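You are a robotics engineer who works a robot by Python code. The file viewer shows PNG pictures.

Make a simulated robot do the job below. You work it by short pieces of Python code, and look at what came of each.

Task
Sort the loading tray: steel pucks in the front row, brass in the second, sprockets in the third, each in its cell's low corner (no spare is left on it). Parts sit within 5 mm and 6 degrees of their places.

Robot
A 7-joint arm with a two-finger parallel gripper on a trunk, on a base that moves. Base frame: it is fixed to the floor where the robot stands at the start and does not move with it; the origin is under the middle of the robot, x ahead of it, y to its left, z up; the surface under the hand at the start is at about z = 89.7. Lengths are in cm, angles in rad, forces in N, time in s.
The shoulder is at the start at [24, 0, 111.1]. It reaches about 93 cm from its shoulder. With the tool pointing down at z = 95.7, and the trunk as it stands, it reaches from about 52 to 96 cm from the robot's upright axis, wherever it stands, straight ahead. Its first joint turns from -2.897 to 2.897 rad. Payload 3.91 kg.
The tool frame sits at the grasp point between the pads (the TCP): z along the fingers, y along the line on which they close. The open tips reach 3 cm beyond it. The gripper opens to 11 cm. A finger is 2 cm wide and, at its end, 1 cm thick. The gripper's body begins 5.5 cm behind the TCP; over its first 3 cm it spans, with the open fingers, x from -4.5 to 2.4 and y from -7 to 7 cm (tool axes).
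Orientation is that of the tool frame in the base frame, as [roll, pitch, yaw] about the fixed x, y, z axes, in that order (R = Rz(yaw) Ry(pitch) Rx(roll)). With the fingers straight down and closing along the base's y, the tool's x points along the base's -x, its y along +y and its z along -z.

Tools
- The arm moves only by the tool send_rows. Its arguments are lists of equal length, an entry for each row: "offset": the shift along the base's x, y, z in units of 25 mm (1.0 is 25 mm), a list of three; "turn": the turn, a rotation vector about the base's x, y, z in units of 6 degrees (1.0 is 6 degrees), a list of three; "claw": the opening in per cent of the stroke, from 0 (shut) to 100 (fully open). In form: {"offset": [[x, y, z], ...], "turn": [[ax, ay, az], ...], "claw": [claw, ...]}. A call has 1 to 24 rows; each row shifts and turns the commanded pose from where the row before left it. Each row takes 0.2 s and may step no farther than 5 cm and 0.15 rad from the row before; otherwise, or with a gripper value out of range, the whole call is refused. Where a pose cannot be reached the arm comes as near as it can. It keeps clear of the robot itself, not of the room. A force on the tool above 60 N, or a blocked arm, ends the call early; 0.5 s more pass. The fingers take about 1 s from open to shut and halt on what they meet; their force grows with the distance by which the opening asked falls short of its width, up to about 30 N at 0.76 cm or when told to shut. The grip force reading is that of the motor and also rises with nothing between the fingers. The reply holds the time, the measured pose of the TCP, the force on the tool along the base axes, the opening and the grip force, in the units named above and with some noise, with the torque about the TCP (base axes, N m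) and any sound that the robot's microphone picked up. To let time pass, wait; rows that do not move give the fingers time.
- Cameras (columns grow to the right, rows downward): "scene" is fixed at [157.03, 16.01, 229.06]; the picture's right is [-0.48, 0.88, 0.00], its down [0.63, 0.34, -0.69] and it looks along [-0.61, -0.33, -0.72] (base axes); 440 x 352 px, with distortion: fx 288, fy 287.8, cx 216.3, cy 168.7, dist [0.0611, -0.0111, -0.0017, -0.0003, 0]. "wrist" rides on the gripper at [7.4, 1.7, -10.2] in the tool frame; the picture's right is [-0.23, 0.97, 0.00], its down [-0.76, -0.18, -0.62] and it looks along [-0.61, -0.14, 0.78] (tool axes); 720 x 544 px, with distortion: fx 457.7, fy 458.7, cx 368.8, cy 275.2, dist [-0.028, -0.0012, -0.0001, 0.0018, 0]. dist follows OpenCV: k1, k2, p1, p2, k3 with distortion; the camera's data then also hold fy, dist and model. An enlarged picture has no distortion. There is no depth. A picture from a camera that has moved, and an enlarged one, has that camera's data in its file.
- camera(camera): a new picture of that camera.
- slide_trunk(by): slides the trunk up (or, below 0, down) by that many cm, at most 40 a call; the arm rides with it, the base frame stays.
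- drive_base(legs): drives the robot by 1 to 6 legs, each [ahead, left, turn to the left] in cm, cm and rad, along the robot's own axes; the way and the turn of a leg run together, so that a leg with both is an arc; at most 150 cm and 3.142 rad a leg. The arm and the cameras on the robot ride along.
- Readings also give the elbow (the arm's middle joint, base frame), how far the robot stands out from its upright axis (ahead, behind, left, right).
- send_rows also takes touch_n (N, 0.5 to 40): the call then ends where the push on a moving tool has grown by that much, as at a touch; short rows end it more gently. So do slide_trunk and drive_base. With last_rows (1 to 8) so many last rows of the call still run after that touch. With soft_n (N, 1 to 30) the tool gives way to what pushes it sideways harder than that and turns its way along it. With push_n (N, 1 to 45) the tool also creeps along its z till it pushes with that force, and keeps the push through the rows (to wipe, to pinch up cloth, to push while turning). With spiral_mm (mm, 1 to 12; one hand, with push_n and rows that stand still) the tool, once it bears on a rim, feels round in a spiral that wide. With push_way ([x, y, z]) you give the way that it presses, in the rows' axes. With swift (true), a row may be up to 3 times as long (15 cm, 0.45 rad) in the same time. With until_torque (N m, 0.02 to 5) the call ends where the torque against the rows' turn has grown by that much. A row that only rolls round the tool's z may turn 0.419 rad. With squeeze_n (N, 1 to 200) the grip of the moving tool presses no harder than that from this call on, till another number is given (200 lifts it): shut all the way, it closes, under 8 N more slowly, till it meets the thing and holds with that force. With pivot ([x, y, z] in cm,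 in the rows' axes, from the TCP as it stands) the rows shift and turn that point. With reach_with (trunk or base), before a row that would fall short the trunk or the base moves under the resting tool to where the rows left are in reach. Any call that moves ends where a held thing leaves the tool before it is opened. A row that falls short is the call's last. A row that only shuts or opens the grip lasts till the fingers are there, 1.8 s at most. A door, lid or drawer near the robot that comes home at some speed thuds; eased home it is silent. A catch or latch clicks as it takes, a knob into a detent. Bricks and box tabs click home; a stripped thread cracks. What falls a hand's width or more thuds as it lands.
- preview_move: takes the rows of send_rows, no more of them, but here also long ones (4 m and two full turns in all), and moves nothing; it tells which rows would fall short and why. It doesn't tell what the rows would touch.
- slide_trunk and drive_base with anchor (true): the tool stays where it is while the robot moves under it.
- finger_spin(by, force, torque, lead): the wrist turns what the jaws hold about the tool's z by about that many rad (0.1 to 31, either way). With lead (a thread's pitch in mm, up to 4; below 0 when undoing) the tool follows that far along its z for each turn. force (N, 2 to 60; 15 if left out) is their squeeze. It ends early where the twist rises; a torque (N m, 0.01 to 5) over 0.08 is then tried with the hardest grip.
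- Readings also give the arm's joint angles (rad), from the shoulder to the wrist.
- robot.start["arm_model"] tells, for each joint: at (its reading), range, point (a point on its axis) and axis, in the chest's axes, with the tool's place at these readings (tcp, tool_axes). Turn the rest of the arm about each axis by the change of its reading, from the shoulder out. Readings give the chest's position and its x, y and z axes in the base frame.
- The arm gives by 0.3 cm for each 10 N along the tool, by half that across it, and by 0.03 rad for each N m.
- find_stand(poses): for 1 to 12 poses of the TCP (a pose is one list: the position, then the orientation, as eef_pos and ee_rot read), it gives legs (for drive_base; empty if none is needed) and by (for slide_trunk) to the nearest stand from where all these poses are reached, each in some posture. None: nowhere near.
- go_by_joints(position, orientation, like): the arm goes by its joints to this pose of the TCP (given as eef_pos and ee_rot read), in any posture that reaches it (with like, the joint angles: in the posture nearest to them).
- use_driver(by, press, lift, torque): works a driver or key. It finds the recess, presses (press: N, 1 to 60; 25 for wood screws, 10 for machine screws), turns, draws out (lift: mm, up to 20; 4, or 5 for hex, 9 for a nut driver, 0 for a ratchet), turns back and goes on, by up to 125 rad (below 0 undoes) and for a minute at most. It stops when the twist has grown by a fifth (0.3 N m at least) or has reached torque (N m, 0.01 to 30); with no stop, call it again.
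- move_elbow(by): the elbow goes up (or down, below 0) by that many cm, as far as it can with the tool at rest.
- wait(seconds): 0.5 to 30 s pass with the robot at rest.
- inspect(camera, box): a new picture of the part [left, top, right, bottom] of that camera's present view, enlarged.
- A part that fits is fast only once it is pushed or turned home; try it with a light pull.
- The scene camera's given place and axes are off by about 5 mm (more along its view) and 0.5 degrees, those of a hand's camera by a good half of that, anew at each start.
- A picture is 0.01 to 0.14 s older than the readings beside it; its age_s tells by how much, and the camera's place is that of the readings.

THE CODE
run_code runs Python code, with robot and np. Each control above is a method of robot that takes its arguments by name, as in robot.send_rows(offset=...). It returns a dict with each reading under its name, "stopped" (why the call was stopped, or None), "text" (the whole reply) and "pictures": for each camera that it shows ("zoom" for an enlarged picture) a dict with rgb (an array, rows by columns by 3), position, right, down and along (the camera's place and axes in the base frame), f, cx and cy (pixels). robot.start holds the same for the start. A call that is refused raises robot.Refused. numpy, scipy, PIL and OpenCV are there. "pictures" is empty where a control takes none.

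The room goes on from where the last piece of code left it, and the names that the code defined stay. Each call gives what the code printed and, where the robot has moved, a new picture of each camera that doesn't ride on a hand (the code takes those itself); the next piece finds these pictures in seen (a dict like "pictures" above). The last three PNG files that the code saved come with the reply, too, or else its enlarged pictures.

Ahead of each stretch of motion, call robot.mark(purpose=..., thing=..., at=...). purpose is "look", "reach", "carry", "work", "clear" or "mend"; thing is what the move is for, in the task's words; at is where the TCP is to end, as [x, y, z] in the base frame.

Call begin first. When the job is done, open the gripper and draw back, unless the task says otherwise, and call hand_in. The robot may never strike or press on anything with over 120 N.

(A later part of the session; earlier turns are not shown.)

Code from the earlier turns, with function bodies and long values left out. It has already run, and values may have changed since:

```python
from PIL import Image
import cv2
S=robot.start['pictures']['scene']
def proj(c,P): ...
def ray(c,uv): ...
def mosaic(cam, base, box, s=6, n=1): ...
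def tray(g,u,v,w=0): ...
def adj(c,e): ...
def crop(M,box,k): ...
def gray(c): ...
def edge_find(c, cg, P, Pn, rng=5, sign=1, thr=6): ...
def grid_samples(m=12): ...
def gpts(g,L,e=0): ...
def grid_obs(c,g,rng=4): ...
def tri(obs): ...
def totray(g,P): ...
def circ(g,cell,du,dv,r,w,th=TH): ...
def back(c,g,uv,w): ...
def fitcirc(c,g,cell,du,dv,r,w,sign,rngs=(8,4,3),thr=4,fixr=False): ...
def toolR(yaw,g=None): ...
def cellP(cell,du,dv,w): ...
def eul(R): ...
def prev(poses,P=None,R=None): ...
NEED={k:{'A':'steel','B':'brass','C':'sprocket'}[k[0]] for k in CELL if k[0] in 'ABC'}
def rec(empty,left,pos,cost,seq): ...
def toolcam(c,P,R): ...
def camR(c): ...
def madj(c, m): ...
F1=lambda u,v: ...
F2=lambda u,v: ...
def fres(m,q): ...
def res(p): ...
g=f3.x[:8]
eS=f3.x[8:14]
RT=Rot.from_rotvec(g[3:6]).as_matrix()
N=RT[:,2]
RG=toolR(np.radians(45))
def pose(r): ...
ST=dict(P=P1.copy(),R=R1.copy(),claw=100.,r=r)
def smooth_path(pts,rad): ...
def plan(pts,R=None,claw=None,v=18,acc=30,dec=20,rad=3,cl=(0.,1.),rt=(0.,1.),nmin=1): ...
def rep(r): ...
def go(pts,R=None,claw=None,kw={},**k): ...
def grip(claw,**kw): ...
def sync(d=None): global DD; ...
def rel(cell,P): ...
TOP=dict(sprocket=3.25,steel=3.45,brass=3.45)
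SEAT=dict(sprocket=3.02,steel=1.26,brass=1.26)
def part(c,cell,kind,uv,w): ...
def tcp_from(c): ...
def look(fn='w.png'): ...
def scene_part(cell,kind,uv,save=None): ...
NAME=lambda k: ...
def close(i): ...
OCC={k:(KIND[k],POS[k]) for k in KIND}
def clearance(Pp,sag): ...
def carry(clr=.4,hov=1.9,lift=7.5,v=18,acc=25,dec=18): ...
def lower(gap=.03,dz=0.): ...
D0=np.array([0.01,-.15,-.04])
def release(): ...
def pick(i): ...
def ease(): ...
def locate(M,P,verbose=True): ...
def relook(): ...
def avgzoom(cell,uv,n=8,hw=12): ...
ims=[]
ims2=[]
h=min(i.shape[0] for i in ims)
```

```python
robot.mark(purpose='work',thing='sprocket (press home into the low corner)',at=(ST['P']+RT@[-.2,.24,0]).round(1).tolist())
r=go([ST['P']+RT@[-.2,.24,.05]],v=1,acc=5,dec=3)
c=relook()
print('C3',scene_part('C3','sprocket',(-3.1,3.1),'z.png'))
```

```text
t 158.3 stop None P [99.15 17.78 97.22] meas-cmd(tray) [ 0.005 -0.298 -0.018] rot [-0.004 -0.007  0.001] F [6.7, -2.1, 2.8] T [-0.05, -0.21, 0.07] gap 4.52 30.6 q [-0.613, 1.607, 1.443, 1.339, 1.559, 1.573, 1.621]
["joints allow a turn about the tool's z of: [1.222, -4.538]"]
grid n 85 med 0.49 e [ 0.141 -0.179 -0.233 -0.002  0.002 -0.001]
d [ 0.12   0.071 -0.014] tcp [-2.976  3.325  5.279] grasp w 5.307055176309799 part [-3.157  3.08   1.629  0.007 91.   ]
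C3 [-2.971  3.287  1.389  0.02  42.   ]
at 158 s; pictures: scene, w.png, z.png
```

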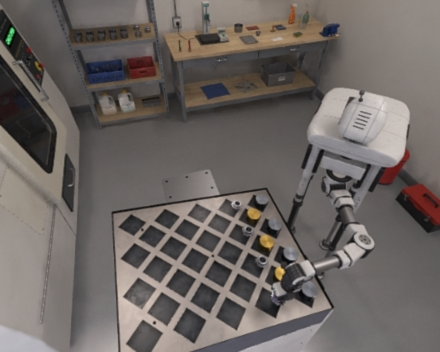

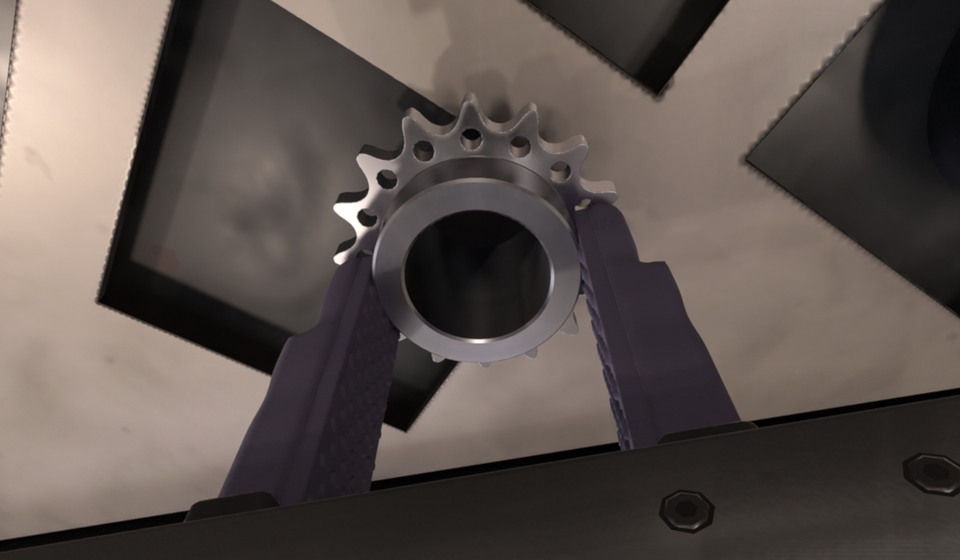

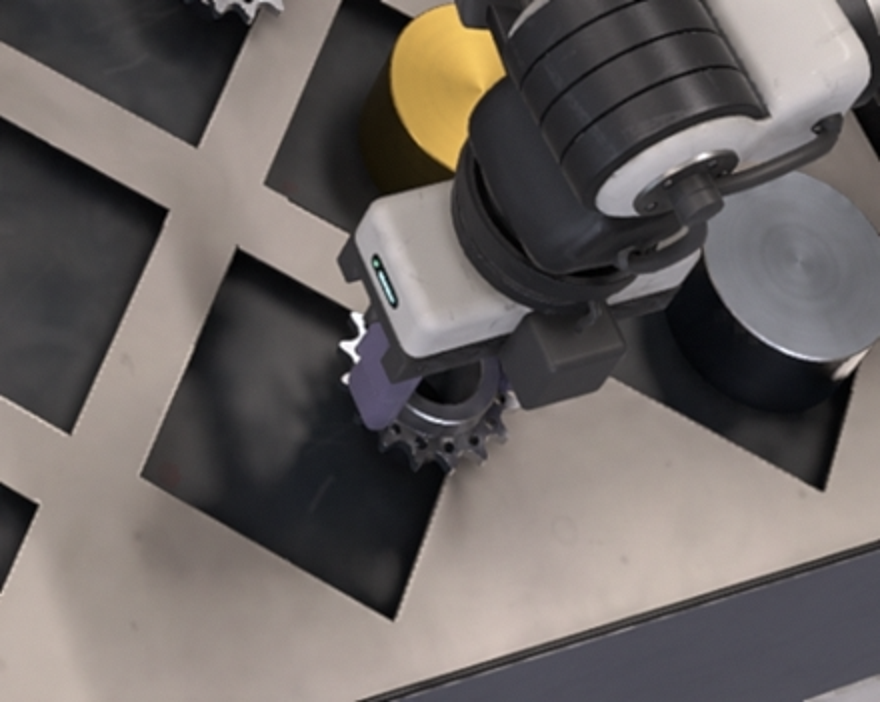

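```python
release();sync(D0)
robot.mark(purpose='clear',thing='loading tray',at=[70,24,115])
r=go([ST['P']+N*9,np.array([70,24,115.])],RG,100.,v=22,rad=[(5,12)],cl=(.15,.7))
SE=dict(sprocket=3.11,steel=1.27,brass=1.27)
MFin=mosaic('scene',S,[205,185,330,325],6,n=3);cF=adj(MFin,eS)
o=grid_obs(cF,g,3);q=((proj(cF,gpts(g,o[0]))-o[1])*o[2]).sum(1);print('grid residual px',np.median(abs(q)))
for k in sorted(OCC):
    kind=OCC[k][0];sp=kind=='sprocket';s=SE[kind]
    p=fitcirc(cF,g,k,-s+.1,s-.1,1.62 if sp else 3.73,TOP[kind],1 if sp else -1,rngs=(6,4,3))
    print(k,kind,NEED[k],p,'off mm',round(10*np.hypot(p[0]+s,p[1]-s),1))
Image.fromarray(MFin['rgb']).resize((1125,1260),Image.BICUBIC).save('fin.png')
c,d=look()
```

```text
t 159.5 stop None P [99.15 17.78 97.23] meas-cmd(tray) [-0.118 -0.073  0.028] rot [-0.004 -0.007  0.001] F [0.6, -0.2, 0.4] T [0.0, -0.02, 0.02] gap 6.59 0.1 q [-0.611, 1.607, 1.443, 1.339, 1.559, 1.573, 1.621]
['mean force: [0.35, 0.18, -0.77]', "joints allow a turn about the tool's z of: [1.222, -4.538]"]
t 162.4 stop None P [ 69.59  24.18 115.02] meas-cmd(tray) [-0.405  0.178  0.071] rot [-0.002 -0.003  0.002] F [0.8, 0.3, 0.3] T [-0.04, -0.02, -0.01] gap 11.02 0.0 q [-1.286, 1.868, 0.97, 2.183, 0.998, 1.726, 1.279]
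["joints allow a turn about the tool's z of: [1.745, -0.524]"]
grid residual px 0.2652322387783008
A0 steel steel [-1.11   1.279  3.74   0.022 58.   ] off mm 1.6
A1 steel steel [-1.158  1.214  3.728  0.012 61.   ] off mm 1.3
A2 steel steel [-1.183  1.219  3.73   0.016 50.   ] off mm 1.0
A3 steel steel [-1.087  1.251  3.735  0.027 73.   ] off mm 1.8
B0 brass brass [-1.168  1.266  3.716  0.034 56.   ] off mm 1.0
B1 brass brass [-1.201  1.126  3.711  0.021 72.   ] off mm 1.6
B2 brass brass [-1.222  1.111  3.703  0.021 75.   ] off mm 1.7
C0 sprocket sprocket [-3.008  3.015  1.631  0.006 82.   ] off mm 1.4
C1 sprocket sprocket [-2.873  2.874  1.624  0.016 75.   ] off mm 3.3
C2 sprocket sprocket [-3.089  2.955  1.625  0.019 87.   ] off mm 1.6
C3 sprocket sprocket [-3.127  3.091  1.642  0.01  87.   ] off mm 0.3
grid n 366 med 0.36 e [ 0.061 -0.121 -0.108 -0.001  0.003  0.002]
at 162 s; pictures: scene, fin.png, w.png
```

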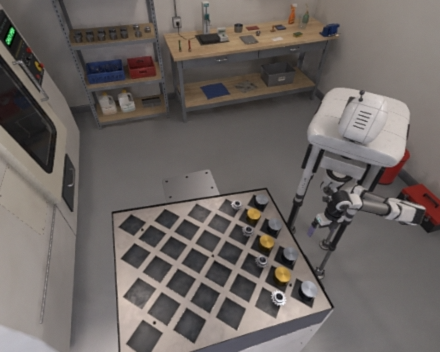

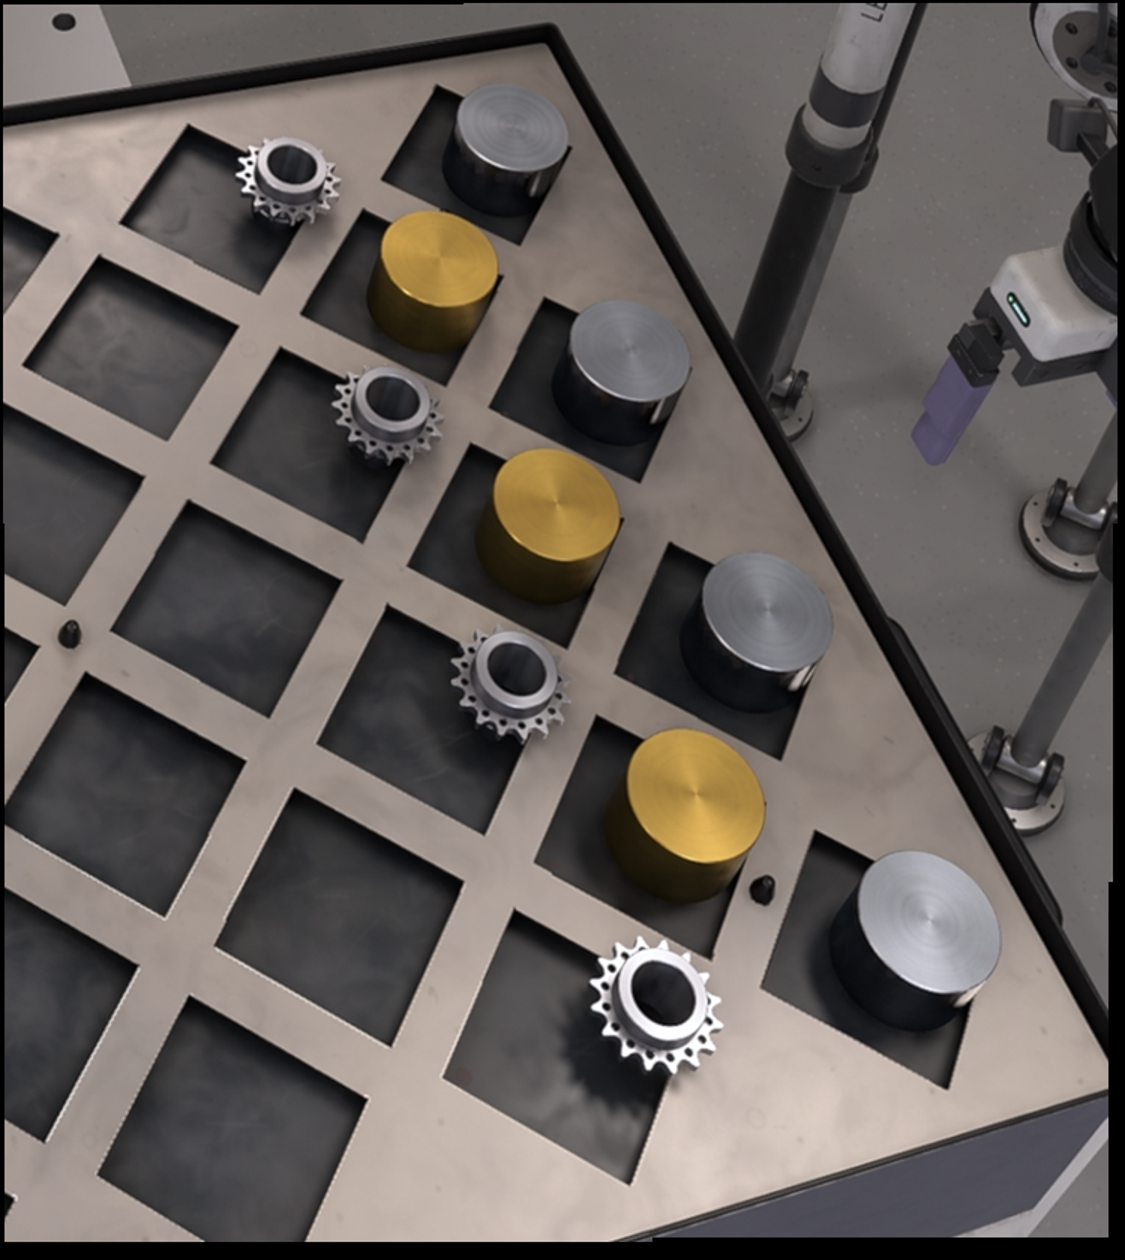

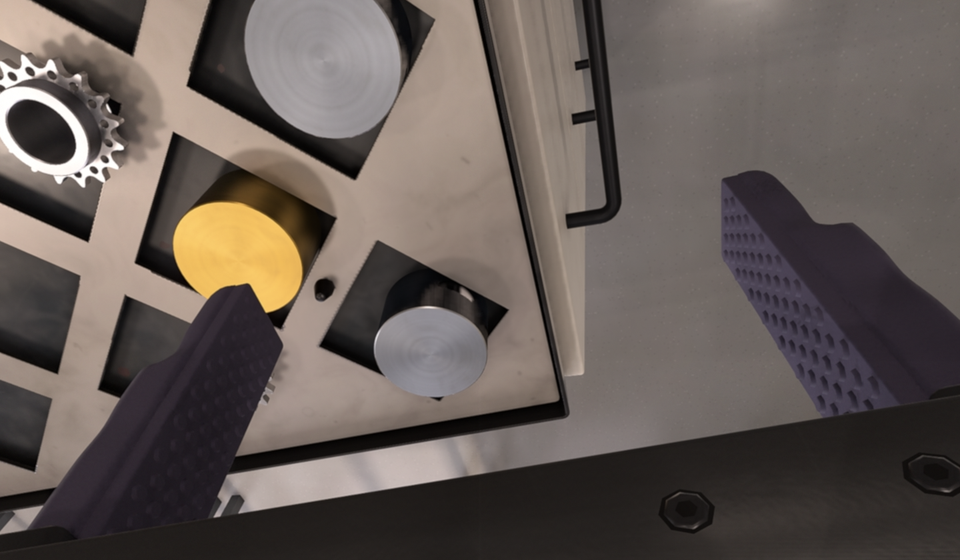

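Request:
hand_in()

```text
Handed in.
```

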